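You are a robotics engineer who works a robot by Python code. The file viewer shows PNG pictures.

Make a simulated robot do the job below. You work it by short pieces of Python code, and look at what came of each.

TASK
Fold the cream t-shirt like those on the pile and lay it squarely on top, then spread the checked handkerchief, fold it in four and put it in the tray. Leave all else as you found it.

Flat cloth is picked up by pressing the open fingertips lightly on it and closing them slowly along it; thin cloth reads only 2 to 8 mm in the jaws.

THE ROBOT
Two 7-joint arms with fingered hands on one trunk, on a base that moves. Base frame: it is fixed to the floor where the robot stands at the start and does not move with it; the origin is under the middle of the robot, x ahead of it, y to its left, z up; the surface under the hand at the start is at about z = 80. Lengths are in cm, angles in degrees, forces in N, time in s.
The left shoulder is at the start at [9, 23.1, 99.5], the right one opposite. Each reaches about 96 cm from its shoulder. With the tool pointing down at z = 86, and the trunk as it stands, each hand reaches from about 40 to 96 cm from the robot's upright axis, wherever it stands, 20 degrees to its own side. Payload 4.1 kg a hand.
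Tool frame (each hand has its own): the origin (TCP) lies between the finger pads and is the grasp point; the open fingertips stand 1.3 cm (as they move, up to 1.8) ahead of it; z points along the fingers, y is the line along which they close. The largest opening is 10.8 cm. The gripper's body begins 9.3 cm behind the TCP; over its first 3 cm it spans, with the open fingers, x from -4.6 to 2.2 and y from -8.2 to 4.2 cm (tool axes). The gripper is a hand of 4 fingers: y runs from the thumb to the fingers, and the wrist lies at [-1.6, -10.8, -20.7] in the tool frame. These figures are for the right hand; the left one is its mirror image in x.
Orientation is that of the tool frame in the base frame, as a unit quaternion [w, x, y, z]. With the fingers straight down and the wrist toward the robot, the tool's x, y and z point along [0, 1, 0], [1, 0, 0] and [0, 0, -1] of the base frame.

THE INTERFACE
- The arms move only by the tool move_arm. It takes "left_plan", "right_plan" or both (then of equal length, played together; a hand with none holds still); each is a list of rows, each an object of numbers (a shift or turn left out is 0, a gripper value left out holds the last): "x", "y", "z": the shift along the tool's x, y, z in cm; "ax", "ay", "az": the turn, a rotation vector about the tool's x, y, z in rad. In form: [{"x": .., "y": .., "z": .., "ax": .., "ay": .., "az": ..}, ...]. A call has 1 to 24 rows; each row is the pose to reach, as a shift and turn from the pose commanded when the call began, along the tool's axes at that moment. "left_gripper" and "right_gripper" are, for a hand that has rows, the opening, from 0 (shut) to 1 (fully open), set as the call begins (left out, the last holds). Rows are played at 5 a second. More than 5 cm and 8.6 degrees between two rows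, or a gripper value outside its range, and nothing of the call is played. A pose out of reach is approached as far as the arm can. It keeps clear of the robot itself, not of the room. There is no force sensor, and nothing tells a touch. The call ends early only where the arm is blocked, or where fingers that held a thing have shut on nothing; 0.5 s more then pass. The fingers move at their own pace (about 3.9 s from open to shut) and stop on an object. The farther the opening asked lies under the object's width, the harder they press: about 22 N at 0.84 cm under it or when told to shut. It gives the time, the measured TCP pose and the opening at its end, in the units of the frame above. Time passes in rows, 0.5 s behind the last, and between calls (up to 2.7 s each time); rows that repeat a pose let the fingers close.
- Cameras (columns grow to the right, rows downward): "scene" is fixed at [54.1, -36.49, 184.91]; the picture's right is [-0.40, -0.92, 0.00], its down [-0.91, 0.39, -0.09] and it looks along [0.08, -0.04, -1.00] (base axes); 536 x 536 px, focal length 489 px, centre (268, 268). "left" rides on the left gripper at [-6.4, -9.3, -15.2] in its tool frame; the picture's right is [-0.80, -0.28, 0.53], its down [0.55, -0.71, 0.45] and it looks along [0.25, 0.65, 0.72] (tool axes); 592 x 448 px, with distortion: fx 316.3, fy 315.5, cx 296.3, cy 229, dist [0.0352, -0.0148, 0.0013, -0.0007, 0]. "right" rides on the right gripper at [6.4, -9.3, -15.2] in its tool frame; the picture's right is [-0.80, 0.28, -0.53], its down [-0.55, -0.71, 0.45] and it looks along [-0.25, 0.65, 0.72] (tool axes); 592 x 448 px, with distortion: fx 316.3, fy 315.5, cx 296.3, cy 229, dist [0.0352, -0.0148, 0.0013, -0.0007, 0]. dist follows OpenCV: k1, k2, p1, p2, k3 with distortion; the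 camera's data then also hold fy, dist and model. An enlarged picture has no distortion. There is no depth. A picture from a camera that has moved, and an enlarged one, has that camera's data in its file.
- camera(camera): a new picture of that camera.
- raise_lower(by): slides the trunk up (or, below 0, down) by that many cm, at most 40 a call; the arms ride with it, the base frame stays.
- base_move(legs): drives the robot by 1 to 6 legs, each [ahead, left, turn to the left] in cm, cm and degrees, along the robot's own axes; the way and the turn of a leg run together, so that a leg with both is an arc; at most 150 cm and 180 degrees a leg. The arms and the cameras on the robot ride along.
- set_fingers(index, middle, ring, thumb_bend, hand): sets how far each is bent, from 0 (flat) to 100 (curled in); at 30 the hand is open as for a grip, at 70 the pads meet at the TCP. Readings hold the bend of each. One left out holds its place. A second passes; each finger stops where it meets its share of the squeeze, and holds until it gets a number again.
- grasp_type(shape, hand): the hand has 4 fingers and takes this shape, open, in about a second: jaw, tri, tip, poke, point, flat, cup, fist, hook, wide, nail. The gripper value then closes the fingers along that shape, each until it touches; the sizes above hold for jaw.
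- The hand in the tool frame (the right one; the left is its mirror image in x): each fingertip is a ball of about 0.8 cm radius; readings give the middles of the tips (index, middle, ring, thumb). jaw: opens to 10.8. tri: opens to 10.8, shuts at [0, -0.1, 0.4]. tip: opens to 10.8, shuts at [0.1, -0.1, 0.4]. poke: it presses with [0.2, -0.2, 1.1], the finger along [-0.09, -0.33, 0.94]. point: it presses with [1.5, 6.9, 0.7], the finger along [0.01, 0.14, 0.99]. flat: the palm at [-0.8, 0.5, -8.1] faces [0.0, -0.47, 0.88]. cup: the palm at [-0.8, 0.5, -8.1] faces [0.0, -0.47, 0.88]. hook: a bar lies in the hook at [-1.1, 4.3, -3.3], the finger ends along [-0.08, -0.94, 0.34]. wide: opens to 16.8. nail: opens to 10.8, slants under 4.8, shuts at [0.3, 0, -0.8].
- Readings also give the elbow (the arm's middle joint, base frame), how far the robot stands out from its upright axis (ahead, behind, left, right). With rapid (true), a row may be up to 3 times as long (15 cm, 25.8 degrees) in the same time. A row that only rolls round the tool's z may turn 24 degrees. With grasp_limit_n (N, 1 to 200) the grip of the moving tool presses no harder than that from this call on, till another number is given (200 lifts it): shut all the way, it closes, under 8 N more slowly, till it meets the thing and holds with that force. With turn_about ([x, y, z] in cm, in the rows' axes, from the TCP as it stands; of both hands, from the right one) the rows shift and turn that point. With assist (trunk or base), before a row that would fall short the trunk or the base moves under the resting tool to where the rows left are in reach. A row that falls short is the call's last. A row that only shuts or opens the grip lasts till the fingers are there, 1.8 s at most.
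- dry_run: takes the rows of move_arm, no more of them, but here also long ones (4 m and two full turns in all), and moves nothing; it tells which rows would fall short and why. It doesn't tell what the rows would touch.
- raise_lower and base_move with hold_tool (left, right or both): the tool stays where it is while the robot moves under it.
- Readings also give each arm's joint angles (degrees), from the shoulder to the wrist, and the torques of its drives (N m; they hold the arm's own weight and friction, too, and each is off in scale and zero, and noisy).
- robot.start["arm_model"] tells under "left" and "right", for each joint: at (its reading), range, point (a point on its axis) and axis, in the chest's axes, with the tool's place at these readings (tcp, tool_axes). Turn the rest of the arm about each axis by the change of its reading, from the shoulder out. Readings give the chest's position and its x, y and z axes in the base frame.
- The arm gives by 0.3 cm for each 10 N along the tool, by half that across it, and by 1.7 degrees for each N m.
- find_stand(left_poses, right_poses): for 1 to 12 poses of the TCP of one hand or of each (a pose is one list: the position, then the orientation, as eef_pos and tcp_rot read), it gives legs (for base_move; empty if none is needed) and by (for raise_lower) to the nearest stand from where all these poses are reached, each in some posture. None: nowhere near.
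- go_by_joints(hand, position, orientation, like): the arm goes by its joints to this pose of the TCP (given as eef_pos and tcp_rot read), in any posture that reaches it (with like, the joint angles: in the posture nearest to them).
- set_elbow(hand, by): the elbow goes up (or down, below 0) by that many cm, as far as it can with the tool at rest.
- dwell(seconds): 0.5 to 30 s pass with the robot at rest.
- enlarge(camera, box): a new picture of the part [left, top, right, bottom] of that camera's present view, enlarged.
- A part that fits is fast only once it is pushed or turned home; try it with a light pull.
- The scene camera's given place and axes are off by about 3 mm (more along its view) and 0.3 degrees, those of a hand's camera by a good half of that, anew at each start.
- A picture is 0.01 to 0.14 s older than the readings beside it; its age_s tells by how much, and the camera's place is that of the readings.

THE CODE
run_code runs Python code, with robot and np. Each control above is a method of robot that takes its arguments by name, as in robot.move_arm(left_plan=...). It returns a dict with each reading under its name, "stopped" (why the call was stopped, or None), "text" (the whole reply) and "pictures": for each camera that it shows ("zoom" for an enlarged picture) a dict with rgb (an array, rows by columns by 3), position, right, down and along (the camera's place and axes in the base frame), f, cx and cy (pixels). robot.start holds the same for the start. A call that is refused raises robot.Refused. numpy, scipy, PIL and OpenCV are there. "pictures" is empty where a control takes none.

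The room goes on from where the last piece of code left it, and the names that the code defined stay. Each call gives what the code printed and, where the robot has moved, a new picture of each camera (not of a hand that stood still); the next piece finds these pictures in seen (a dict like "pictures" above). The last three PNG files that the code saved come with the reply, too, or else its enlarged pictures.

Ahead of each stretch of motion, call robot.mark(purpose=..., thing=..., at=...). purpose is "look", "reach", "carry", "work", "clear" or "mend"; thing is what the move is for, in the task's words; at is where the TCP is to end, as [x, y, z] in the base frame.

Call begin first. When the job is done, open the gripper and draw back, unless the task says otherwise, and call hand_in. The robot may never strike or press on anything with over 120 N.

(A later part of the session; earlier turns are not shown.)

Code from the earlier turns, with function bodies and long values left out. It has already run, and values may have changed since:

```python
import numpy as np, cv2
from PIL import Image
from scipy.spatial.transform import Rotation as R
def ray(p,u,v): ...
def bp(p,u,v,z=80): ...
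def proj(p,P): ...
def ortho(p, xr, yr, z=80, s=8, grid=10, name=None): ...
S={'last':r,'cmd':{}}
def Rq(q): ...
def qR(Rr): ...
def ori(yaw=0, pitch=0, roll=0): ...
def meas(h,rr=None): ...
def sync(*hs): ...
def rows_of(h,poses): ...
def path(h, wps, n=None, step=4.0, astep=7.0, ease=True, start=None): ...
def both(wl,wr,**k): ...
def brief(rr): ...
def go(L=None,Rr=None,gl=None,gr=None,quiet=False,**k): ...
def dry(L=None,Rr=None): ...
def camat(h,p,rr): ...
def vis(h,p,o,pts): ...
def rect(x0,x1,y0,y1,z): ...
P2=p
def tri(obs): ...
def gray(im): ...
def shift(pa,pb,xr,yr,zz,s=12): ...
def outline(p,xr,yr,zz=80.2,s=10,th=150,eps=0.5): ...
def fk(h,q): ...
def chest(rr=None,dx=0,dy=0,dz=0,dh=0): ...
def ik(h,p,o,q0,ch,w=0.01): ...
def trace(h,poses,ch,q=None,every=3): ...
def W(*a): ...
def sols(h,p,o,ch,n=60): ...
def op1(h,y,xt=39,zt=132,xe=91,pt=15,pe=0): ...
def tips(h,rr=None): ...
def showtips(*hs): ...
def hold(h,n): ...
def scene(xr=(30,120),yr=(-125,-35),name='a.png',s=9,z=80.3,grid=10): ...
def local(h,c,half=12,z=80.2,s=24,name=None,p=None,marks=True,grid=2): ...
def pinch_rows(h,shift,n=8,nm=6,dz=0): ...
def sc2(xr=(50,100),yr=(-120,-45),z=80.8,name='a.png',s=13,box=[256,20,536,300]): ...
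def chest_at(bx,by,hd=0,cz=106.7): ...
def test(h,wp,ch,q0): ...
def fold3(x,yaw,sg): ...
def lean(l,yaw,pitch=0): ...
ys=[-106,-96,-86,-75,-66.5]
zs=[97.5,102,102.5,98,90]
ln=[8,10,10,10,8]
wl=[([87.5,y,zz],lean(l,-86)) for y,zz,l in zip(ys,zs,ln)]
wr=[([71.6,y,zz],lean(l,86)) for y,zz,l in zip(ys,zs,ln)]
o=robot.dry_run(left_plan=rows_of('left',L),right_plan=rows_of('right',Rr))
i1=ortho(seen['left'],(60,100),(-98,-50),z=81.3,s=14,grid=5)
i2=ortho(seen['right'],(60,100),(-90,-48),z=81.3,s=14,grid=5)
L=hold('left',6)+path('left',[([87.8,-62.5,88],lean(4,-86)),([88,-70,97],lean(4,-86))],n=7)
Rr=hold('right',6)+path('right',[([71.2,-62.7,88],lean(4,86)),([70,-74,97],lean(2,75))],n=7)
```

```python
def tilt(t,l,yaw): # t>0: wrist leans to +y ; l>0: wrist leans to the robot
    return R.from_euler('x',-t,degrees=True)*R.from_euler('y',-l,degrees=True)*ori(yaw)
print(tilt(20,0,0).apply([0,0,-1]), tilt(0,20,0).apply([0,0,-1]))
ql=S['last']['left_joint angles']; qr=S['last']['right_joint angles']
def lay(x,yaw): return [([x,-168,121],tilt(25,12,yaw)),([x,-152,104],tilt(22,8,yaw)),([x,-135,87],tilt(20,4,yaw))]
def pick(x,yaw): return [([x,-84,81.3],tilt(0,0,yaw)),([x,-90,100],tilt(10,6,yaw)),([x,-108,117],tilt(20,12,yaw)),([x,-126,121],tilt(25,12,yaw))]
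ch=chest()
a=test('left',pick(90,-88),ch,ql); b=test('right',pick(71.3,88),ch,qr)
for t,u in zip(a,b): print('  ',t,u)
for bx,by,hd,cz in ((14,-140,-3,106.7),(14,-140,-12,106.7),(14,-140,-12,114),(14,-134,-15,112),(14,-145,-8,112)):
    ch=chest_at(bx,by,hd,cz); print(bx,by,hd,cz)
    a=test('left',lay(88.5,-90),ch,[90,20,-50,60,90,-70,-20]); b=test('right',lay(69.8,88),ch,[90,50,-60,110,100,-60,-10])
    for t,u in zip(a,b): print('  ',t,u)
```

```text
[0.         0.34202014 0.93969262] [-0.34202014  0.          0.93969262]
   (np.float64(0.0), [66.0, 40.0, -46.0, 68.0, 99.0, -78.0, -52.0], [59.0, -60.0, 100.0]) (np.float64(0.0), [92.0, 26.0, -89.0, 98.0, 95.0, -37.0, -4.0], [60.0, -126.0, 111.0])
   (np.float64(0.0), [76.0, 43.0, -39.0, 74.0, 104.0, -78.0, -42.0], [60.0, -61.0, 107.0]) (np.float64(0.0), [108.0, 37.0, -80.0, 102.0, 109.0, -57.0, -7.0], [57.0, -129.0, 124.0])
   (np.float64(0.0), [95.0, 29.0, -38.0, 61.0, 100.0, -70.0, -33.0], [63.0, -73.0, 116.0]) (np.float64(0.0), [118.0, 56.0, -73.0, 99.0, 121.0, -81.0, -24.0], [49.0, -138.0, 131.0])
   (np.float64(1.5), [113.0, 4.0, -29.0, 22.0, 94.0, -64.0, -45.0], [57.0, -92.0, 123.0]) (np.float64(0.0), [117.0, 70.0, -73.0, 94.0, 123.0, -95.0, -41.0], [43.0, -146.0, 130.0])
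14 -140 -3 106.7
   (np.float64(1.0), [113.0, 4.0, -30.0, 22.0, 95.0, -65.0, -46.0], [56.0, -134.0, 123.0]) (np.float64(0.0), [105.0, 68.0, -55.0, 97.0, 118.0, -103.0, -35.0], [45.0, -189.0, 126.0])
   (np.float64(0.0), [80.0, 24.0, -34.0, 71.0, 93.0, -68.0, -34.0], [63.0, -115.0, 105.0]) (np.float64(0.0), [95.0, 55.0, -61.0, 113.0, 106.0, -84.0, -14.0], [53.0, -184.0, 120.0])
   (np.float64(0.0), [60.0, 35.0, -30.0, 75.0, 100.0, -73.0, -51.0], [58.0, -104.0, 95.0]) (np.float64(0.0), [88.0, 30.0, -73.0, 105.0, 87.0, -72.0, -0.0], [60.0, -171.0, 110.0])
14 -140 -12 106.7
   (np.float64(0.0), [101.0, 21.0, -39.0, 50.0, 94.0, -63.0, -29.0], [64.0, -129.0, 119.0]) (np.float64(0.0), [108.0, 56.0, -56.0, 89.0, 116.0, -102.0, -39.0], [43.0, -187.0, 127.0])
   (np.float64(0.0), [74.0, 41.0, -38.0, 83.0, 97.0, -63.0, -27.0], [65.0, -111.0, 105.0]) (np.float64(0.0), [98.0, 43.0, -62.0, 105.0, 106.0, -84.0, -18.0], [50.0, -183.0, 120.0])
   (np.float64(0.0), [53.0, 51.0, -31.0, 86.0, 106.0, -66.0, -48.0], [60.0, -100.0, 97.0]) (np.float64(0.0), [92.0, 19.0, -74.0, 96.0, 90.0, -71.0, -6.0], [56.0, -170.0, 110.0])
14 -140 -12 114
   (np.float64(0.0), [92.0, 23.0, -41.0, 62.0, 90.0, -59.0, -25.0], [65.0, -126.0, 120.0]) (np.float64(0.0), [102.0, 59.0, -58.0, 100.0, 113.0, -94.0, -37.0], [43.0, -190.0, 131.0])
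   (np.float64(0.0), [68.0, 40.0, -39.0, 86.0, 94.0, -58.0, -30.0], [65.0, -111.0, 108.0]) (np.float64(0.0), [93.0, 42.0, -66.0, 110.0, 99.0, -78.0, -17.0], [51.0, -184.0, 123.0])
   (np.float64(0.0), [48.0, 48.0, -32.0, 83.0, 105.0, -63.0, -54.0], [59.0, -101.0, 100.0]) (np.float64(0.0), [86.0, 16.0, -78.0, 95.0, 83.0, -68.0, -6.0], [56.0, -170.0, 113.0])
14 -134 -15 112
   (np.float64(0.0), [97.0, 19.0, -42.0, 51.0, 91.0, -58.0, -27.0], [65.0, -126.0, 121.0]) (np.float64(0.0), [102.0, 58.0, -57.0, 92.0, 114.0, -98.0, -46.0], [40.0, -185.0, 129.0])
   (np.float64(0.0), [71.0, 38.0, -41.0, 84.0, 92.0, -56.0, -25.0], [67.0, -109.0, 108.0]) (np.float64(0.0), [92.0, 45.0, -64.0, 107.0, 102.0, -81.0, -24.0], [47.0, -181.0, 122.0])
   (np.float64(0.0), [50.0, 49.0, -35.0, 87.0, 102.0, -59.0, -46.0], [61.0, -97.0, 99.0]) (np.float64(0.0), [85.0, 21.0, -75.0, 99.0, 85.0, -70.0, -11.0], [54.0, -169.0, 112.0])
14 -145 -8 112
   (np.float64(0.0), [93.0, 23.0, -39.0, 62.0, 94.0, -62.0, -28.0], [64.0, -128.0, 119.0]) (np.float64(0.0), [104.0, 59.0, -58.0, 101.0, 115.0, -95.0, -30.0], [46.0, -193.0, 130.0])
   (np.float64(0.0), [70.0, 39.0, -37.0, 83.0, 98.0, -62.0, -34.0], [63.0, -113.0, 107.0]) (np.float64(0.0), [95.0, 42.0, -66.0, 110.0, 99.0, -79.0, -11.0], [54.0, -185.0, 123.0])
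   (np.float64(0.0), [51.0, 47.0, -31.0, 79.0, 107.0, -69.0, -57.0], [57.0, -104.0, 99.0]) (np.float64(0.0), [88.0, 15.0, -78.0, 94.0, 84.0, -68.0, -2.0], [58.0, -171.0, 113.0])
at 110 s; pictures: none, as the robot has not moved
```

```python
def fkw(h,q,ch):
    c,A=ch; a,b,pts=fk(h,q); return (pts@A.T+c)
def segd(a0,a1,b0,b1):
    s=np.linspace(0,1,15)[:,None]; A_=a0+(a1-a0)*s; B_=b0+(b1-b0)*s
    return np.linalg.norm(A_[:,None]-B_[None],axis=-1).min()
def armgap(ql,qr,ch):
    a=fkw('left',ql,ch); b=fkw('right',qr,ch)
    return round(min(segd(a[i],a[j],b[k],b[l]) for i,j in((3,5),(5,6)) for k,l in((3,5),(5,6))),1)
def lay(x,yaw,t=0): return [([x,-168,121],tilt(t,6,yaw)),([x,-152,104],tilt(t,4,yaw)),([x,-135,87],tilt(t,0,yaw))]
def pick(x,yaw): return [([x,-84,81.3],tilt(0,0,yaw)),([x,-90,100],tilt(0,3,yaw)),([x,-104,120],tilt(0,6,yaw))]
def show(wl,wr,ch,ql,qr):
    a=test('left',wl,ch,ql); b=test('right',wr,ch,qr)
    for t,u in zip(a,b): print('  ',float(t[0]),t[1],t[2],'|',float(u[0]),u[1],u[2],'gap',armgap(t[1],u[1],ch))
for bx,by,hd,cz in ((12,-125,-30,110),(12,-130,-30,110),(12,-120,-38,110),(13,-132,-22,110)):
    ch=chest_at(bx,by,hd,cz); print(bx,by,hd,cz)
    show(lay(89.5,-88),lay(68.5,-88),ch,[90,20,-50,60,90,-70,-20],[70,60,-60,110,60,-90,120])
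for bx,by,hd,cz in ((14,-98,-3,107),(12,-70,-30,110),(13,-80,-22,110),(12,-60,-38,110)):
    ch=chest_at(bx,by,hd,cz); print(bx,by,hd,cz)
    show(pick(91,-88),pick(70,-88),ch,ql,[70,60,-60,110,60,-90,120])
```

```text
12 -125 -30 110
   5.6 [110.0, 18.0, -52.0, 21.0, 90.0, -74.0, -31.0] [59.0, -132.0, 127.0] | 0.0 [114.0, 38.0, -76.0, 81.0, 81.0, -114.0, 118.0] [34.0, -171.0, 131.0] gap 16.7
   3.8 [103.0, 19.0, -70.0, 3.0, 115.0, -82.0, -54.0] [61.0, -132.0, 121.0] | 0.0 [107.0, 24.0, -79.0, 95.0, 85.0, -114.0, 146.0] [41.0, -166.0, 124.0] gap 7.7
   8.5 [86.0, 29.0, -110.0, 3.0, 163.0, -85.0, -72.0] [68.0, -123.0, 110.0] | 0.0 [100.0, -3.0, -85.0, 80.0, 83.0, -110.0, 158.0] [47.0, -152.0, 114.0] gap 2.7
12 -130 -30 110
   3.3 [110.0, 21.0, -50.0, 21.0, 91.0, -79.0, -33.0] [60.0, -136.0, 127.0] | 0.0 [118.0, 35.0, -79.0, 82.0, 86.0, -114.0, 124.0] [35.0, -173.0, 133.0] gap 15.9
   5.5 [103.0, 23.0, -113.0, 3.0, 160.0, -85.0, -57.0] [63.0, -134.0, 120.0] | 0.0 [111.0, 19.0, -81.0, 92.0, 90.0, -112.0, 150.0] [42.0, -167.0, 126.0] gap 7.2
   9.3 [85.0, 34.0, -108.0, 3.0, 163.0, -89.0, -76.0] [69.0, -125.0, 110.0] | 0.0 [105.0, -9.0, -87.0, 73.0, 88.0, -108.0, 158.0] [47.0, -151.0, 115.0] gap 3.3
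12 -120 -38 110
   5.5 [109.0, 23.0, -55.0, 21.0, 90.0, -73.0, -29.0] [60.0, -131.0, 127.0] | 0.0 [110.0, 26.0, -66.0, 66.0, 67.0, -114.0, 104.0] [34.0, -164.0, 127.0] gap 16.8
   4.3 [102.0, 24.0, -87.0, 3.0, 130.0, -81.0, -51.0] [63.0, -131.0, 121.0] | 0.0 [104.0, 18.0, -75.0, 87.0, 75.0, -114.0, 135.0] [38.0, -162.0, 121.0] gap 9.1
   9.6 [84.0, 34.0, -110.0, 3.0, 163.0, -85.0, -70.0] [69.0, -122.0, 110.0] | 0.0 [97.0, -7.0, -82.0, 76.0, 74.0, -112.0, 149.0] [43.0, -149.0, 112.0] gap 3.7
13 -132 -22 110
   4.4 [112.0, 14.0, -48.0, 21.0, 91.0, -77.0, -34.0] [59.0, -135.0, 127.0] | 0.0 [121.0, 47.0, -84.0, 93.0, 94.0, -114.0, 132.0] [37.0, -177.0, 135.0] gap 16.6
   4.4 [104.0, 15.0, -82.0, 3.0, 131.0, -84.0, -57.0] [62.0, -134.0, 121.0] | 0.0 [114.0, 28.0, -87.0, 101.0, 97.0, -109.0, 158.0] [45.0, -169.0, 130.0] gap 6.5
   8.1 [87.0, 26.0, -109.0, 3.0, 163.0, -88.0, -76.0] [67.0, -125.0, 110.0] | 0.0 [107.0, -1.0, -91.0, 82.0, 95.0, -105.0, 167.0] [51.0, -153.0, 118.0] gap 2.0
14 -98 -3 107
   0.0 [68.0, 38.0, -46.0, 62.0, 99.0, -79.0, -55.0] [60.0, -62.0, 100.0] | 0.1 [110.0, -7.0, -101.0, 66.0, 111.0, -100.0, 171.0] [55.0, -102.0, 115.0] gap 7.7
   0.0 [83.0, 38.0, -44.0, 63.0, 101.0, -86.0, -43.0] [62.0, -65.0, 110.0] | 0.0 [124.0, 11.0, -94.0, 81.0, 118.0, -107.0, 171.0] [53.0, -110.0, 129.0] gap 12.0
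   1.6 [113.0, 17.0, -38.0, 22.0, 93.0, -93.0, -49.0] [58.0, -84.0, 126.0] | 0.0 [139.0, 33.0, -98.0, 87.0, 122.0, -114.0, 155.0] [46.0, -121.0, 140.0] gap 10.2
12 -70 -30 110
   0.0 [56.0, 49.0, -44.0, 77.0, 88.0, -65.0, -30.0] [68.0, -49.0, 101.0] | 0.0 [86.0, -2.0, -82.0, 77.0, 66.0, -114.0, 152.0] [46.0, -99.0, 106.0] gap 17.5
   0.0 [74.0, 48.0, -43.0, 74.0, 89.0, -76.0, -21.0] [70.0, -54.0, 110.0] | 0.0 [106.0, 14.0, -79.0, 88.0, 84.0, -114.0, 150.0] [44.0, -105.0, 122.0] gap 19.6
   2.2 [108.0, 24.0, -48.0, 22.0, 90.0, -82.0, -36.0] [61.0, -74.0, 127.0] | 0.0 [119.0, 30.0, -79.0, 79.0, 88.0, -114.0, 127.0] [37.0, -110.0, 133.0] gap 15.5
13 -80 -22 110
   0.0 [57.0, 49.0, -44.0, 78.0, 92.0, -67.0, -36.0] [66.0, -51.0, 101.0] | 0.0 [90.0, -4.0, -84.0, 77.0, 76.0, -114.0, 163.0] [51.0, -103.0, 108.0] gap 15.6
   0.0 [74.0, 48.0, -43.0, 78.0, 93.0, -78.0, -25.0] [68.0, -56.0, 110.0] | 0.0 [110.0, 13.0, -82.0, 90.0, 95.0, -114.0, 162.0] [49.0, -109.0, 124.0] gap 17.8
   0.4 [108.0, 24.0, -45.0, 26.0, 91.0, -87.0, -38.0] [62.0, -77.0, 127.0] | 0.0 [126.0, 33.0, -85.0, 88.0, 101.0, -114.0, 141.0] [41.0, -116.0, 137.0] gap 14.8
12 -60 -38 110
   0.0 [56.0, 50.0, -44.0, 75.0, 84.0, -63.0, -24.0] [71.0, -46.0, 100.0] | 0.0 [84.0, -2.0, -80.0, 74.0, 57.0, -111.0, 139.0] [41.0, -94.0, 104.0] gap 19.0
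   0.0 [75.0, 48.0, -43.0, 69.0, 86.0, -75.0, -18.0] [72.0, -53.0, 110.0] | 0.0 [101.0, 12.0, -75.0, 82.0, 72.0, -114.0, 135.0] [39.0, -100.0, 118.0] gap 20.2
   4.2 [107.0, 26.0, -53.0, 21.0, 89.0, -76.0, -31.0] [61.0, -70.0, 126.0] | 0.0 [113.0, 24.0, -71.0, 65.0, 73.0, -112.0, 109.0] [35.0, -102.0, 129.0] gap 17.8
at 110 s; pictures: none, as the robot has not moved
```

```python
def lay(x,yaw,t=20,l=8): return [([x,-168,120],tilt(t,l,yaw)),([x,-152,104],tilt(t,l*.7,yaw)),([x,-135,87],tilt(t*.8,l*.5,yaw))]
def pick(x,yaw,t=20,l=8,ye=-126): return [([x,-84,81.3],tilt(0,0,yaw)),([x,-90,100],tilt(t/2,l/2,yaw)),([x,-106,117],tilt(t,l,yaw)),([x,ye,120],tilt(t,l,yaw))]
print('B')
for bx,by,hd,cz in ((14,-132,0,110),(14,-136,5,110),(14,-128,-3,110)):
    ch=chest_at(bx,by,hd,cz); print(bx,by,hd,cz)
    show(lay(69,-88),lay(89,88,l=12),ch,[85,20,-60,80,85,-60,-10],[75,45,-45,65,105,-80,-50])
for bx,by,hd,cz in ((14,-98,-3,106.7),(14,-92,0,106.7)):
    ch=chest_at(bx,by,hd,cz); print(bx,by,hd,cz)
    show(pick(71,-88),pick(90.5,88,l=12),ch,[70,50,-50,100,100,-70,-30],[85,10,-50,45,92,-65,-40])
print('A low elbow')
for bx,by,hd,cz in ((14,-134,-15,106.7),(14,-130,-18,106.7)):
    ch=chest_at(bx,by,hd,cz); print(bx,by,hd,cz)
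    show(lay(89,-90,25,14),lay(69,88,25,14),ch,[90,20,-50,60,90,-70,-20],[70,40,-20,100,100,-80,-20])
```

```text
B
14 -132 0 110
   0.0 [106.0, 8.0, -50.0, 74.0, 86.0, -56.0, 3.0] [58.0, -121.0, 122.0] | 0.0 [102.0, 50.0, -52.0, 42.0, 96.0, -107.0, -72.0] [56.0, -170.0, 127.0] gap 15.8
   0.0 [80.0, 27.0, -54.0, 108.0, 77.0, -52.0, 8.0] [61.0, -103.0, 108.0] | 0.0 [86.0, 45.0, -53.0, 72.0, 95.0, -92.0, -46.0] [58.0, -170.0, 116.0] gap 23.4
   0.0 [59.0, 45.0, -58.0, 119.0, 81.0, -46.0, -10.0] [54.0, -88.0, 100.0] | 0.0 [78.0, 27.0, -60.0, 68.0, 86.0, -77.0, -38.0] [61.0, -161.0, 107.0] gap 24.5
14 -136 5 110
   0.0 [105.0, 7.0, -49.0, 76.0, 88.0, -56.0, 1.0] [57.0, -121.0, 121.0] | 0.0 [97.0, 58.0, -49.0, 57.0, 98.0, -107.0, -61.0] [57.0, -176.0, 125.0] gap 18.8
   0.0 [80.0, 26.0, -53.0, 107.0, 82.0, -52.0, 2.0] [58.0, -104.0, 108.0] | 0.0 [84.0, 50.0, -52.0, 78.0, 95.0, -92.0, -40.0] [60.0, -173.0, 116.0] gap 24.5
   0.0 [59.0, 43.0, -56.0, 116.0, 87.0, -49.0, -18.0] [50.0, -90.0, 100.0] | 0.0 [77.0, 30.0, -59.0, 72.0, 84.0, -76.0, -32.0] [63.0, -163.0, 107.0] gap 24.4
14 -128 -3 110
   0.0 [107.0, 5.0, -51.0, 68.0, 85.0, -55.0, 3.0] [58.0, -120.0, 122.0] | 0.6 [107.0, 42.0, -54.0, 24.0, 93.0, -107.0, -85.0] [55.0, -163.0, 128.0] gap 10.2
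   0.0 [80.0, 25.0, -55.0, 106.0, 73.0, -52.0, 11.0] [63.0, -103.0, 108.0] | 0.0 [87.0, 43.0, -54.0, 67.0, 96.0, -93.0, -52.0] [57.0, -167.0, 117.0] gap 22.1
   0.0 [59.0, 44.0, -59.0, 120.0, 75.0, -45.0, -4.0] [56.0, -87.0, 100.0] | 0.0 [79.0, 26.0, -59.0, 66.0, 87.0, -77.0, -42.0] [59.0, -159.0, 107.0] gap 24.7
14 -98 -3 106.7
   0.0 [54.0, 63.0, -51.0, 117.0, 97.0, -62.0, -26.0] [50.0, -47.0, 101.0] | 1.7 [88.0, -4.0, -47.0, 21.0, 92.0, -69.0, -57.0] [58.0, -108.0, 105.0] gap 23.7
   0.0 [68.0, 63.0, -40.0, 119.0, 108.0, -64.0, -16.0] [52.0, -49.0, 108.0] | 0.2 [104.0, 3.0, -48.0, 21.0, 91.0, -84.0, -53.0] [58.0, -109.0, 116.0] gap 23.3
   0.0 [89.0, 47.0, -42.0, 108.0, 102.0, -61.0, -0.0] [59.0, -61.0, 115.0] | 0.4 [114.0, 16.0, -50.0, 21.0, 90.0, -100.0, -63.0] [56.0, -115.0, 126.0] gap 18.6
   0.0 [104.0, 23.0, -50.0, 84.0, 93.0, -57.0, 4.0] [61.0, -79.0, 120.0] | 1.0 [112.0, 32.0, -51.0, 21.0, 90.0, -106.0, -77.0] [56.0, -125.0, 127.0] gap 14.0
14 -92 0 106.7
   0.0 [59.0, 51.0, -55.0, 115.0, 91.0, -63.0, -19.0] [52.0, -45.0, 99.0] | 0.0 [81.0, 11.0, -51.0, 40.0, 94.0, -71.0, -51.0] [61.0, -110.0, 103.0] gap 25.2
   0.0 [72.0, 51.0, -44.0, 116.0, 100.0, -65.0, -10.0] [55.0, -47.0, 106.0] | 0.0 [93.0, 22.0, -52.0, 53.0, 93.0, -85.0, -41.0] [61.0, -115.0, 113.0] gap 24.4
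   0.0 [92.0, 35.0, -43.0, 101.0, 96.0, -61.0, 2.0] [60.0, -60.0, 115.0] | 0.0 [106.0, 33.0, -52.0, 44.0, 94.0, -102.0, -55.0] [59.0, -119.0, 124.0] gap 21.3
   0.0 [108.0, 10.0, -48.0, 69.0, 92.0, -58.0, -2.0] [58.0, -80.0, 121.0] | 0.9 [110.0, 40.0, -53.0, 22.0, 91.0, -108.0, -81.0] [56.0, -123.0, 127.0] gap 12.6
A low elbow
14 -134 -15 106.7
   0.0 [103.0, 18.0, -41.0, 43.0, 92.0, -59.0, -30.0] [63.0, -128.0, 119.0] | 0.0 [95.0, 51.0, -35.0, 90.0, 105.0, -114.0, -42.0] [44.0, -184.0, 120.0] gap 26.1
   0.0 [74.0, 39.0, -39.0, 83.0, 93.0, -56.0, -24.0] [67.0, -109.0, 105.0] | 0.0 [85.0, 37.0, -44.0, 107.0, 95.0, -102.0, -21.0] [50.0, -179.0, 112.0] gap 25.4
   0.0 [53.0, 52.0, -35.0, 91.0, 101.0, -58.0, -42.0] [62.0, -97.0, 97.0] | 0.0 [77.0, 17.0, -58.0, 103.0, 77.0, -88.0, -11.0] [53.0, -168.0, 101.0] gap 25.1
14 -130 -18 106.7
   0.1 [106.0, 16.0, -42.0, 36.0, 92.0, -58.0, -33.0] [62.0, -128.0, 120.0] | 0.0 [96.0, 50.0, -36.0, 85.0, 104.0, -114.0, -49.0] [42.0, -180.0, 120.0] gap 25.5
   0.0 [75.0, 39.0, -41.0, 83.0, 90.0, -55.0, -21.0] [68.0, -108.0, 105.0] | 0.0 [85.0, 38.0, -44.0, 104.0, 96.0, -102.0, -26.0] [47.0, -177.0, 112.0] gap 24.9
   0.0 [53.0, 53.0, -36.0, 93.0, 98.0, -55.0, -38.0] [63.0, -95.0, 97.0] | 0.0 [76.0, 18.0, -58.0, 103.0, 78.0, -88.0, -15.0] [51.0, -167.0, 101.0] gap 24.9
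at 110 s; pictures: none, as the robot has not moved
```

```python
robot.mark(purpose="reach",thing="folded cream t-shirt (its fold)",at=[89.8,-84.5,81.4])
L,Rr=both([([89.8,-82,91],tilt(-4,0,-88)),([89.8,-84.4,86.5],tilt(-5,0,-88))],[([71.4,-83,91],tilt(-4,0,88)),([71.5,-85.3,86.5],tilt(-5,0,91))])
dry(L,Rr); r=go(L,Rr,gl=.4,gr=.4)
Image.fromarray(np.hstack([local('left',(84,-84),z=81.2),local('right',(74,-80),z=81.2)])).save('a.png'); showtips()
sc2(z=81.2,name='b.png')
```

```text
every row is in reach
left fingertips at the last pose, as now bent (base frame): [[89.0, -88.1, 85.6], [90.9, -88.1, 85.6], [92.7, -88.0, 86.0], [90.0, -80.5, 86.4]]
right fingertips at the last pose, as now bent (base frame): [[70.6, -81.5, 86.3], [72.5, -81.5, 86.3], [74.3, -81.4, 86.7], [72.0, -89.0, 85.9]]
t=112.2 stopped=None base=[13.93, -97.92, -3.0] chestz=106.7
 left p=[ 89.82 -84.37  86.36] err=[ 0.02  0.03 -0.14] aerr=0.7 w=4.37 elbow=[59.7, -60.7, 103.0] q=[70.9, 42.1, -46.7, 71.0, 97.7, -81.9, -45.8]
 right p=[ 71.57 -85.2   86.38] err=[ 0.07  0.1  -0.12] aerr=0.1 w=4.25 elbow=[59.6, -129.1, 111.7] q=[91.1, 30.6, -80.9, 99.8, 101.0, -40.5, -11.5]
left [54.0, 54.0, 54.0, 54.0] [[-0.81, 2.87, 0.49], [0.98, 3.01, 0.43], [2.82, 2.89, 0.03], [0.22, -3.02, 0.36]] [[89.12, -87.22, 85.65], [90.91, -87.3, 85.71], [92.75, -87.14, 86.12], [89.93, -81.33, 86.23]]
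right [54.0, 54.0, 54.0, 54.0] [[0.75, 2.87, 0.36], [-0.99, 2.9, 0.39], [-2.81, 2.94, -0.03], [-0.17, -3.03, 0.35]] [[70.77, -82.32, 86.27], [72.51, -82.26, 86.24], [74.33, -82.22, 86.66], [71.79, -88.19, 85.77]]
at 112 s; pictures: scene, right, left, a.png, b.png
```

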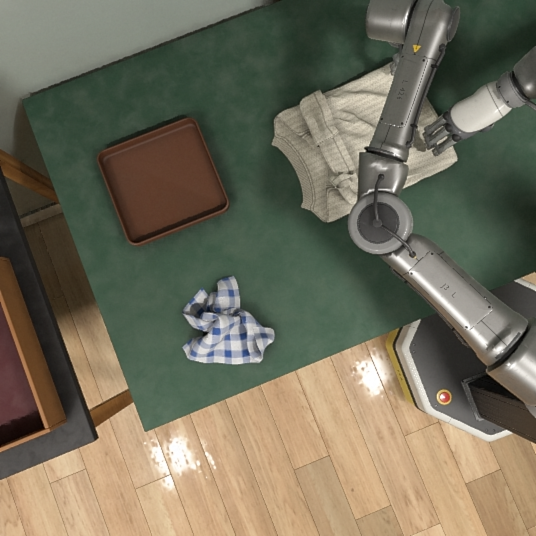

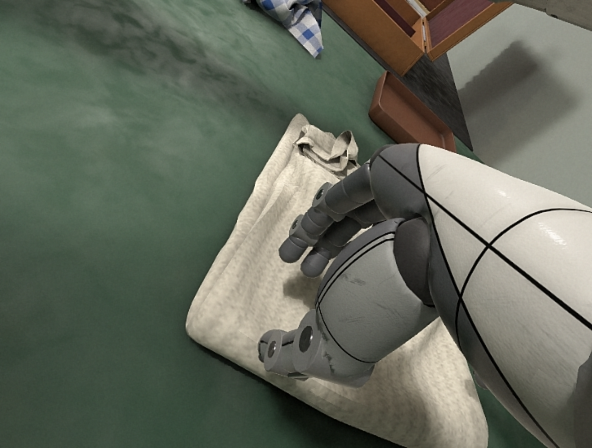

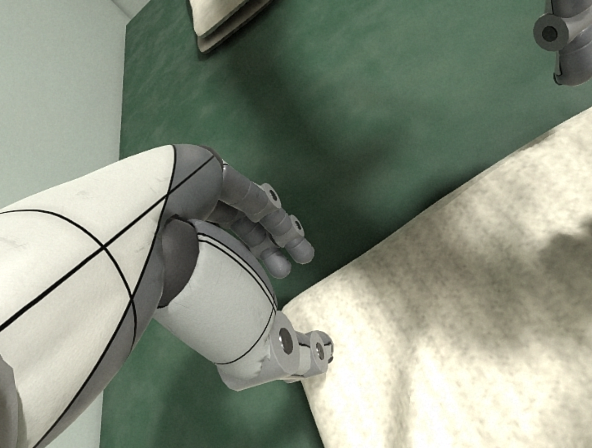

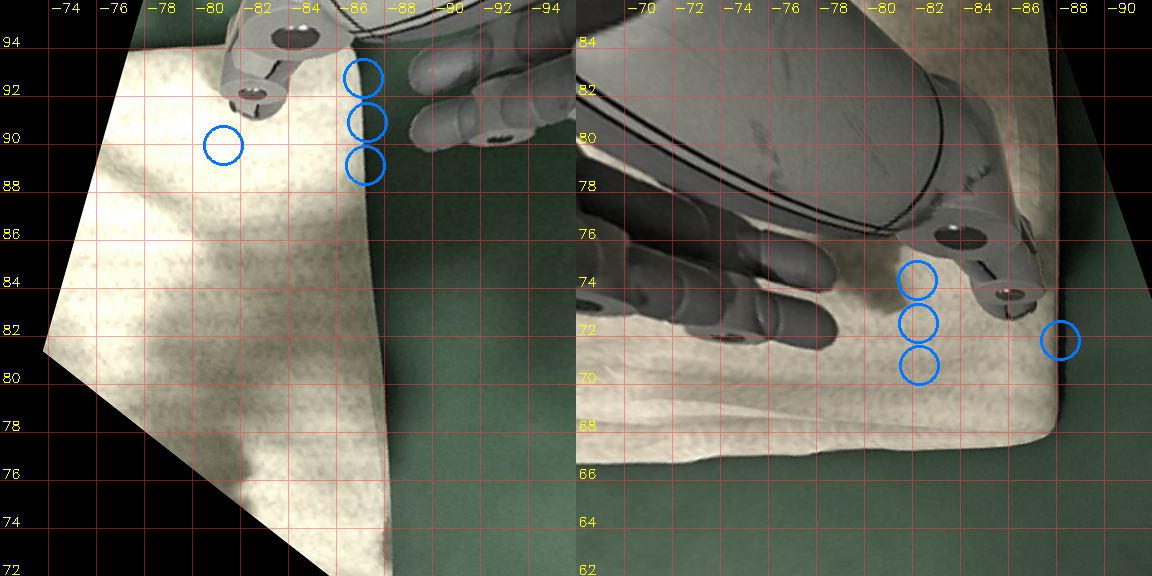

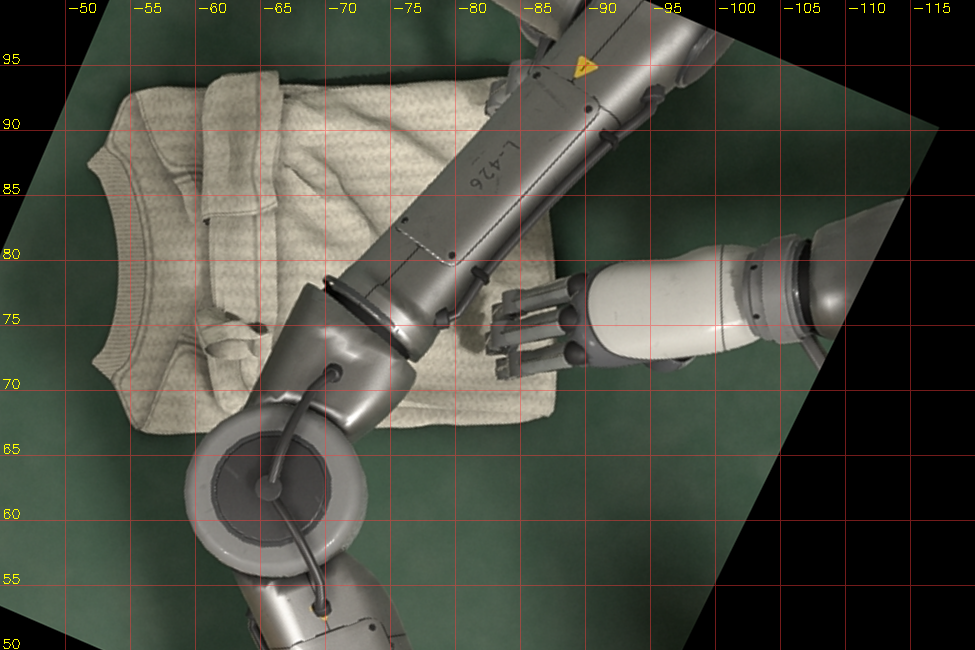

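```python
L,Rr=both([([89.8,-84.9,81.45],tilt(-5,0,-88))],[([71.5,-85.75,81.35],tilt(-5,0,91))],n=5)
r=go(L,Rr); showtips()
r=go(pinch_rows('left',-1.6,n=10,nm=7,dz=.2),pinch_rows('right',1.6,n=10,nm=7,dz=.2),gl=0,gr=0); showtips()
a=robot.enlarge(camera='left',box=[220,220,420,380]); b=robot.enlarge(camera='right',box=[172,220,372,380])
```

```text
t=113.5 stopped=None base=[13.93, -97.92, -3.0] chestz=106.8
 left p=[ 89.71 -84.94  81.64] err=[-0.09 -0.04  0.19] aerr=0.3 w=4.48 elbow=[59.5, -61.3, 100.6] q=[67.6, 40.0, -47.9, 70.3, 94.9, -78.8, -47.4]
 right p=[ 71.55 -85.62  81.66] err=[0.05 0.13 0.31] aerr=0.3 w=4.33 elbow=[59.7, -129.2, 108.9] q=[87.3, 29.5, -84.0, 99.2, 97.3, -36.9, -12.3]
left [54.0, 54.0, 54.0, 53.0] [[-0.81, 2.87, 0.49], [0.98, 3.01, 0.43], [2.82, 2.89, 0.03], [0.32, -3.12, 0.4]] [[89.01, -87.78, 80.89], [90.81, -87.86, 80.95], [92.64, -87.71, 81.38], [89.91, -81.79, 81.52]]
right [54.0, 54.0, 54.0, 54.0] [[0.89, 2.94, 0.38], [-1.02, 3.01, 0.37], [-2.81, 2.94, -0.03], [-0.17, -3.03, 0.35]] [[70.61, -82.67, 81.55], [72.52, -82.57, 81.57], [74.31, -82.65, 81.97], [71.78, -88.6, 81.03]]
t=116.1 stopped=None base=[13.93, -97.92, -3.0] chestz=106.8
 left p=[ 89.73 -83.3   81.84] err=[-0.01  0.    0.19] aerr=0.3 w=0.04 elbow=[59.1, -60.4, 100.7] q=[67.2, 41.3, -47.2, 70.2, 95.4, -79.6, -48.7]
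 right p=[ 71.56 -84.1   81.87] err=[0.09 0.05 0.32] aerr=0.2 w=0.55 elbow=[60.0, -127.8, 108.9] q=[87.9, 27.5, -83.7, 97.5, 97.0, -37.3, -11.5]
left [70.0, 71.0, 71.0, 64.0] [[-0.77, 0.28, 0.44], [0.96, 0.4, 0.37], [2.78, 0.25, 0.04], [-0.07, -1.69, 0.27]] [[88.97, -83.57, 81.37], [90.71, -83.63, 81.44], [92.52, -83.44, 81.8], [89.6, -81.6, 81.72]]
right [69.0, 69.0, 71.0, 67.0] [[0.81, 0.92, 0.38], [-0.95, 0.92, 0.31], [-2.75, 0.56, 0.01], [-0.07, -1.15, 0.34]] [[70.73, -83.16, 81.57], [72.49, -83.14, 81.65], [74.3, -83.49, 81.92], [71.65, -85.21, 81.43]]
at 117 s; pictures: scene, right, left, 101_zoom.png, 102_zoom.png
```

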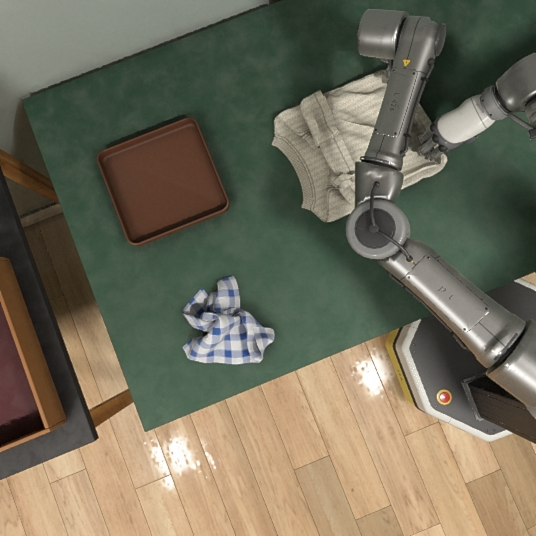

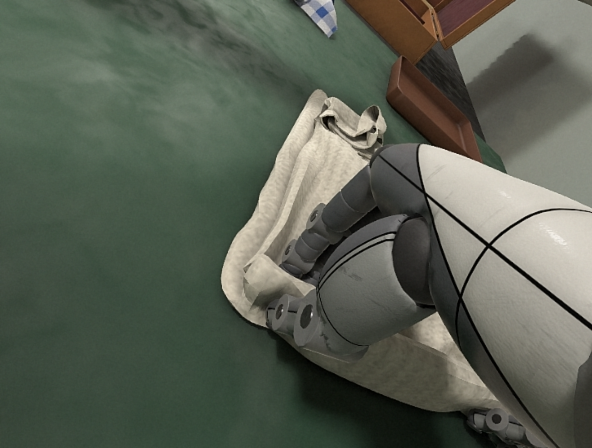

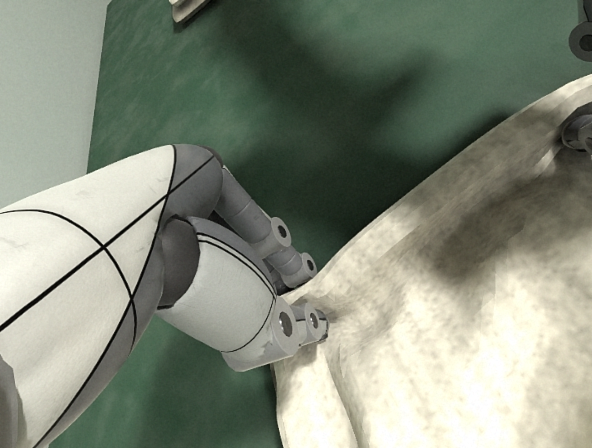

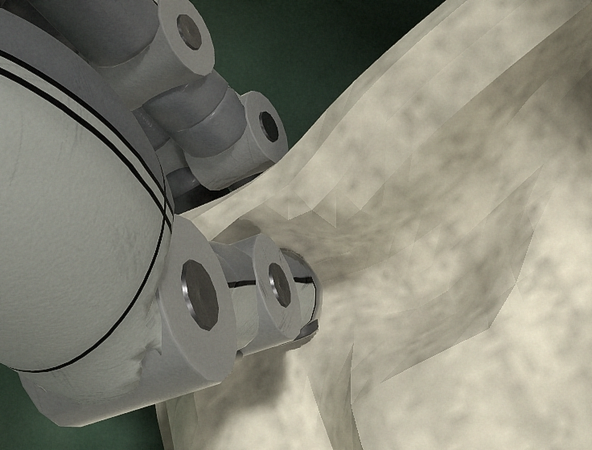

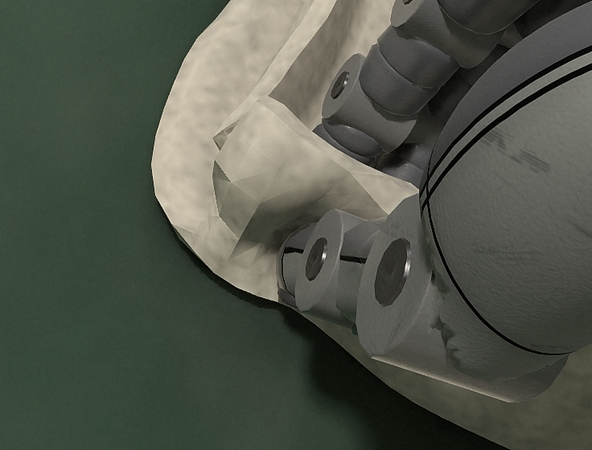

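```python
robot.mark(purpose="carry",thing="folded cream t-shirt onto the pile",at=[89,-135.5,86])
L,Rr=both([([90.0,-83.5,94],tilt(3,3,-88))],[([71.3,-84.2,94],tilt(3,3,91))],step=2.5)
r=go(L,Rr)
```

```text
t=118.7 stopped=None base=[13.93, -97.92, -3.0] chestz=106.7
 left p=[ 89.97 -83.43  93.82] err=[-0.03  0.07 -0.18] aerr=0.4 w=0.00 elbow=[59.0, -58.4, 105.3] q=[72.4, 46.3, -40.6, 72.8, 103.4, -82.3, -46.7]
 right p=[ 71.35 -84.05  93.97] err=[ 0.05  0.15 -0.03] aerr=0.3 w=0.44 elbow=[59.0, -125.6, 118.6] q=[101.8, 28.8, -79.6, 97.1, 105.3, -50.0, -8.0]
at 119 s; pictures: scene, right, left
```

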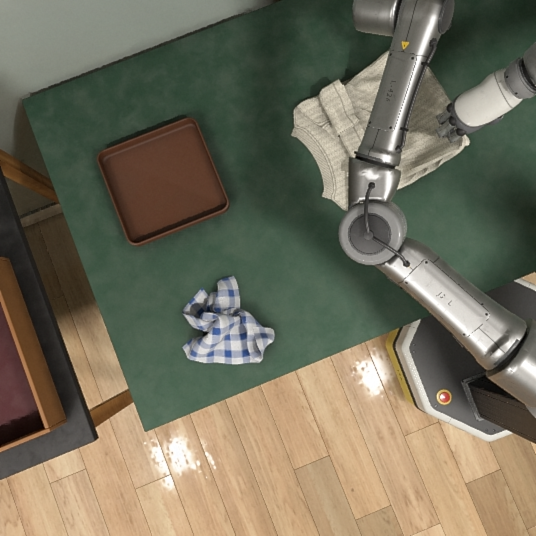

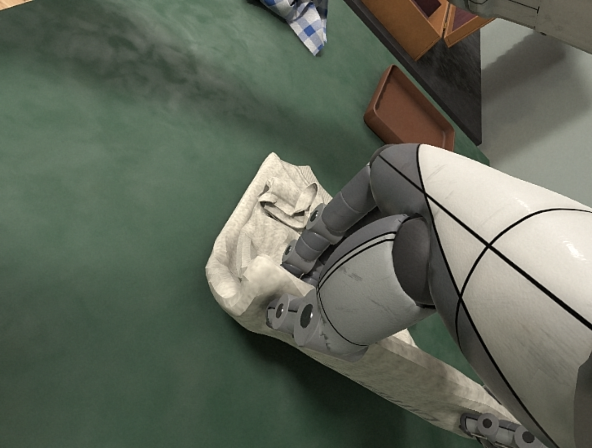

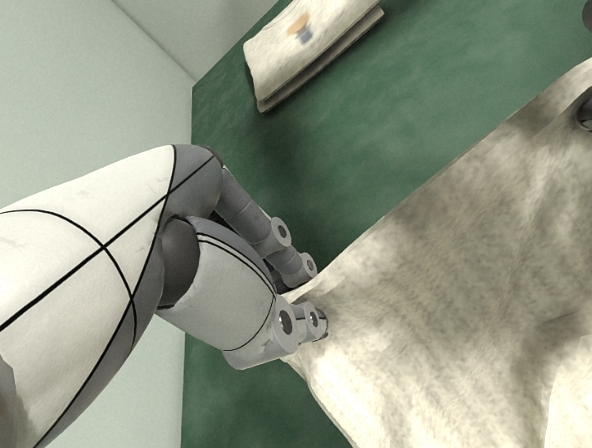

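```python
def rebase(pose,frm,to):
    p,o=pose; Rz=R.from_euler('z',to[2]-frm[2],degrees=True); return (Rz.apply(np.array(p,float)-[frm[0],frm[1],0])+[to[0],to[1],0],Rz*o)
B1=(13,-133,-15); B0=S['last']['robot x, y, heading']
topL=([87.3,-167.5,120.5],tilt(22,12,-90)); topR=([68.8,-166.7,120.5],tilt(22,12,88))
tl=rebase(topL,B1,B0); tr=rebase(topR,B1,B0); print(tl[0],tr[0])
L,Rr=both([([90.8,-88,108],tilt(10,7,-85)),([92.5,-101,118],tilt(17,10,-81)),tl],[([72.2,-89.3,108],tilt(10,7,93)),([74,-103,118],tilt(17,10,97)),tr],step=2.6)
print(len(L)); o=dry(L,Rr)
if 'every row is in reach' in o['text']: r=go(L,Rr)
```

```text
[  93.77932007 -116.2182536   120.5       ] [  75.5172601 -119.2821018  120.5      ]
22
every row is in reach
left fingertips at the last pose, as now bent (base frame): [[93.2, -116.7, 120.1], [95.0, -116.3, 120.4], [96.5, -115.5, 121.0], [93.6, -114.6, 119.5]]
right fingertips at the last pose, as now bent (base frame): [[74.9, -118.6, 119.7], [76.4, -118.2, 120.1], [78.1, -118.0, 120.8], [75.6, -120.3, 120.6]]
t=125.5 stopped=None base=[13.93, -97.92, -3.0] chestz=106.7
 left p=[  93.75 -116.12  120.44] err=[-0.03  0.1  -0.06] aerr=0.4 w=0.00 elbow=[60.4, -82.8, 120.7] q=[105.5, 17.6, -41.0, 41.6, 93.3, -63.4, -29.7]
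 right p=[  75.45 -119.17  120.47] err=[-0.07  0.11 -0.03] aerr=0.2 w=0.44 elbow=[48.3, -141.5, 129.0] q=[113.1, 59.1, -66.2, 85.4, 122.5, -96.1, -48.8]
at 126 s; pictures: scene, right, left
```

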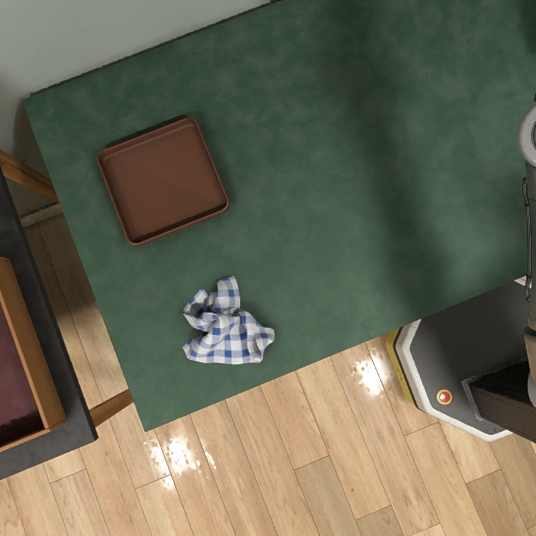

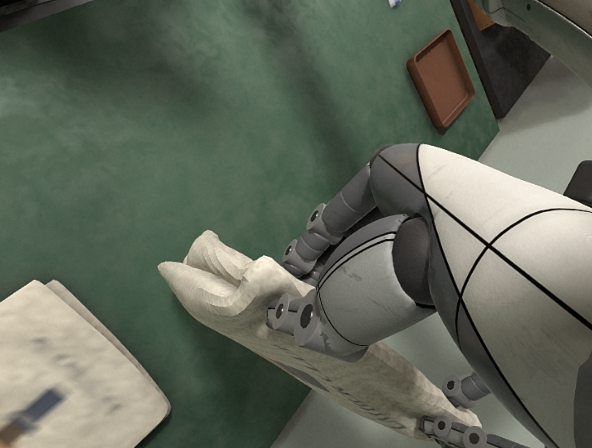

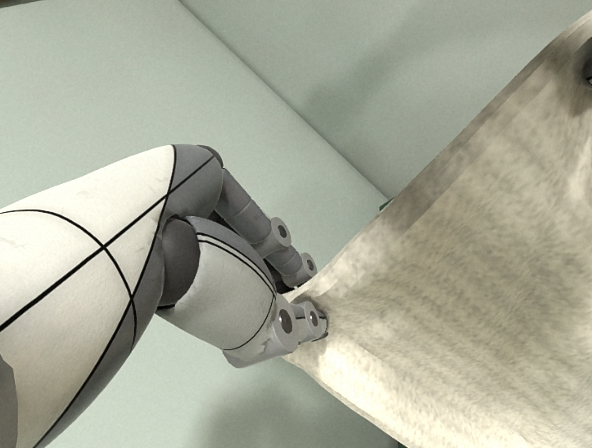

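```python
r=robot.base_move(legs=[[3.6,-34.8,-12]]); S['last']=r; sync(); brief(r); print(r['stands out'])
```

```text
t=130.0 stopped=None base=[11.61, -133.34, -15.0] chestz=106.7
 left p=[  86.21 -167.57  120.46] err=[0. 0. 0.] aerr=0.0 w=0.00 elbow=[60.5, -128.1, 120.8] q=[105.5, 17.6, -41.0, 41.5, 93.3, -63.5, -29.7]
 right p=[  67.64 -166.74  120.51] err=[0. 0. 0.] aerr=0.0 w=0.41 elbow=[36.5, -182.9, 129.1] q=[113.1, 59.0, -66.2, 85.3, 122.5, -96.2, -48.8]
[84.0, 29.0, 31.0, 49.0]
at 130 s; pictures: scene, right, left
```

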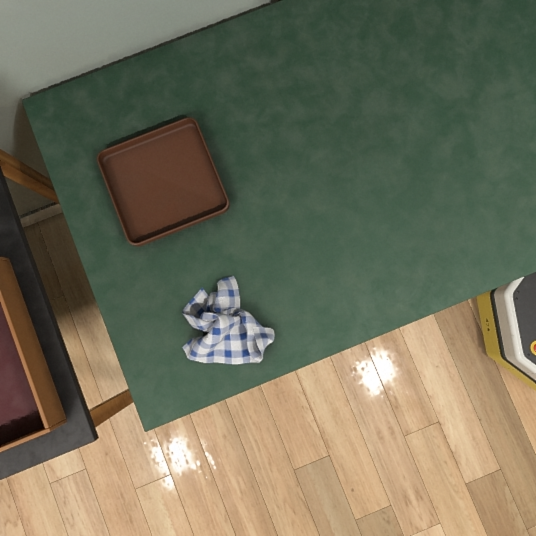

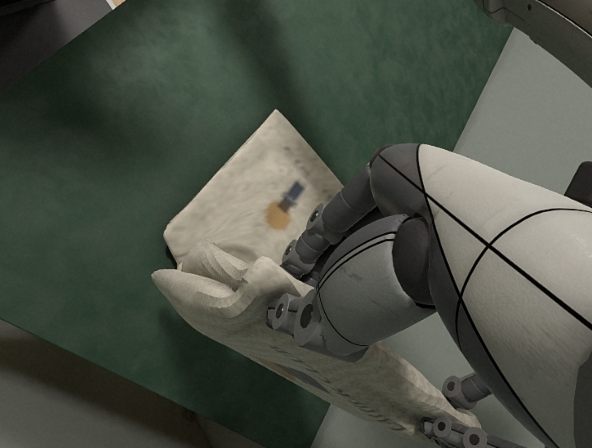

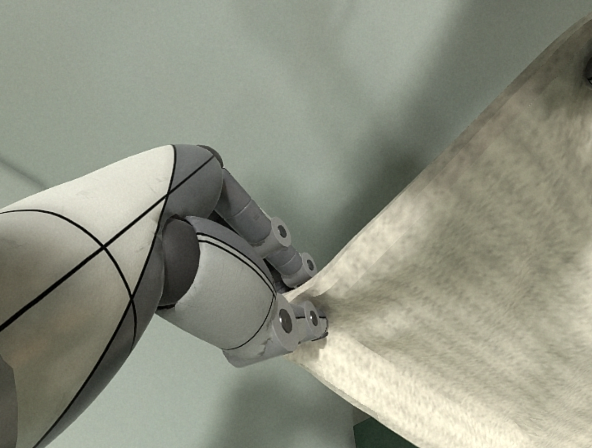

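```python
i1=ortho(seen['right'],(55,100),(-178,-122),z=83.3,s=11,grid=5); i2=ortho(P2,(55,100),(-178,-122),z=83.3,s=11,grid=5)
Image.fromarray(np.hstack([i1,i2])).save('a.png')
a=robot.enlarge(camera='right',box=[140,200,320,380])['pictures']['zoom']; Image.fromarray(a['rgb']).save('b.png')
wl=[([87.5,-164,118],tilt(22,12,-90)),([88.1,-151,103.5],tilt(22,9,-91)),([88.6,-137,89],tilt(22,6,-92))]
wr=[([69.1,-163.2,118],tilt(22,12,88)),([69.7,-150.2,103.5],tilt(22,9,88)),([70.2,-136.2,89],tilt(22,6,88))]
L,Rr=both(wl,wr,n=22); dry(L,Rr)
```

```text
every row is in reach
left fingertips at the last pose, as now bent (base frame): [[87.9, -137.5, 88.5], [89.8, -137.6, 88.7], [91.4, -137.2, 89.2], [88.7, -135.7, 88.0]]
right fingertips at the last pose, as now bent (base frame): [[69.8, -135.5, 88.2], [71.3, -135.6, 88.5], [73.1, -135.8, 89.0], [70.3, -137.4, 89.1]]
at 132 s; pictures: scene, a.png, b.png
```

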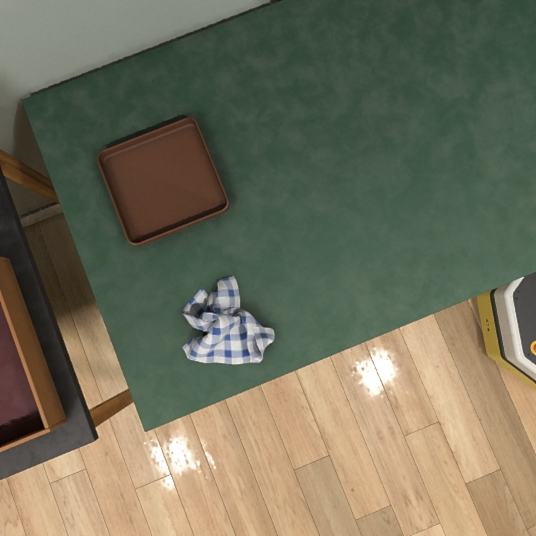

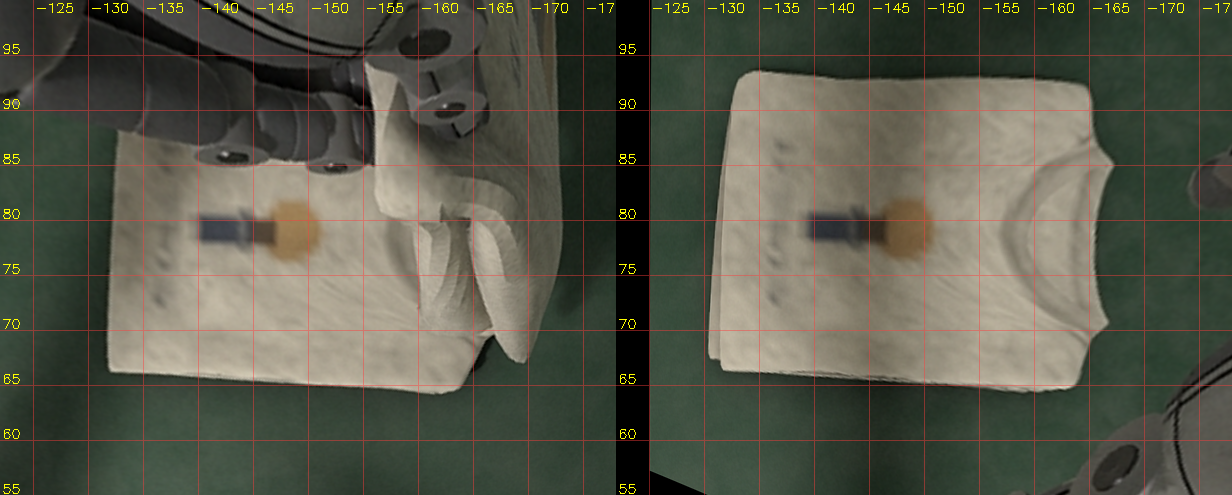

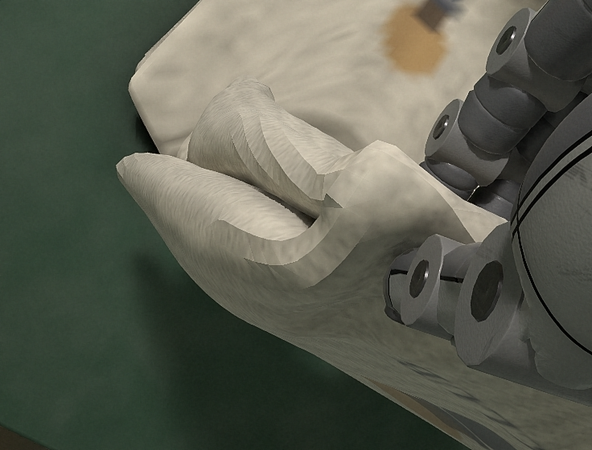

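```python
wl=[([87.3,-166,117.6],tilt(22,12,-90)),([88.1,-151,102.8],tilt(22,9,-91)),([88.6,-136.5,89],tilt(22,6,-92))]
wr=[([68.9,-165.2,117.6],tilt(22,12,88)),([69.7,-150.2,102.8],tilt(22,9,88)),([70.2,-135.7,89],tilt(22,6,88))]
L,Rr=both(wl,wr,n=22); r=go(L,Rr)
pl_=robot.camera(camera='left')['pictures']['left']; pr_=robot.camera(camera='right')['pictures']['right']
Image.fromarray(np.hstack([ortho(pl_,(55,100),(-178,-122),z=84.5,s=11,grid=5),ortho(pr_,(55,100),(-178,-122),z=84.5,s=11,grid=5)])).save('a.png')
```

```text
t=137.8 stopped=None base=[11.61, -133.34, -15.0] chestz=106.7
 left p=[  88.66 -136.49   88.91] err=[ 0.06  0.01 -0.09] aerr=0.1 w=0.00 elbow=[61.0, -98.6, 97.5] q=[56.3, 48.9, -33.2, 85.4, 103.4, -61.1, -45.1]
 right p=[  70.26 -135.68   88.98] err=[ 0.06  0.02 -0.02] aerr=0.4 w=0.41 elbow=[51.3, -167.3, 116.8] q=[100.5, 24.3, -81.7, 96.5, 98.3, -65.0, -14.5]
at 138 s; pictures: scene, right, left, a.png
```

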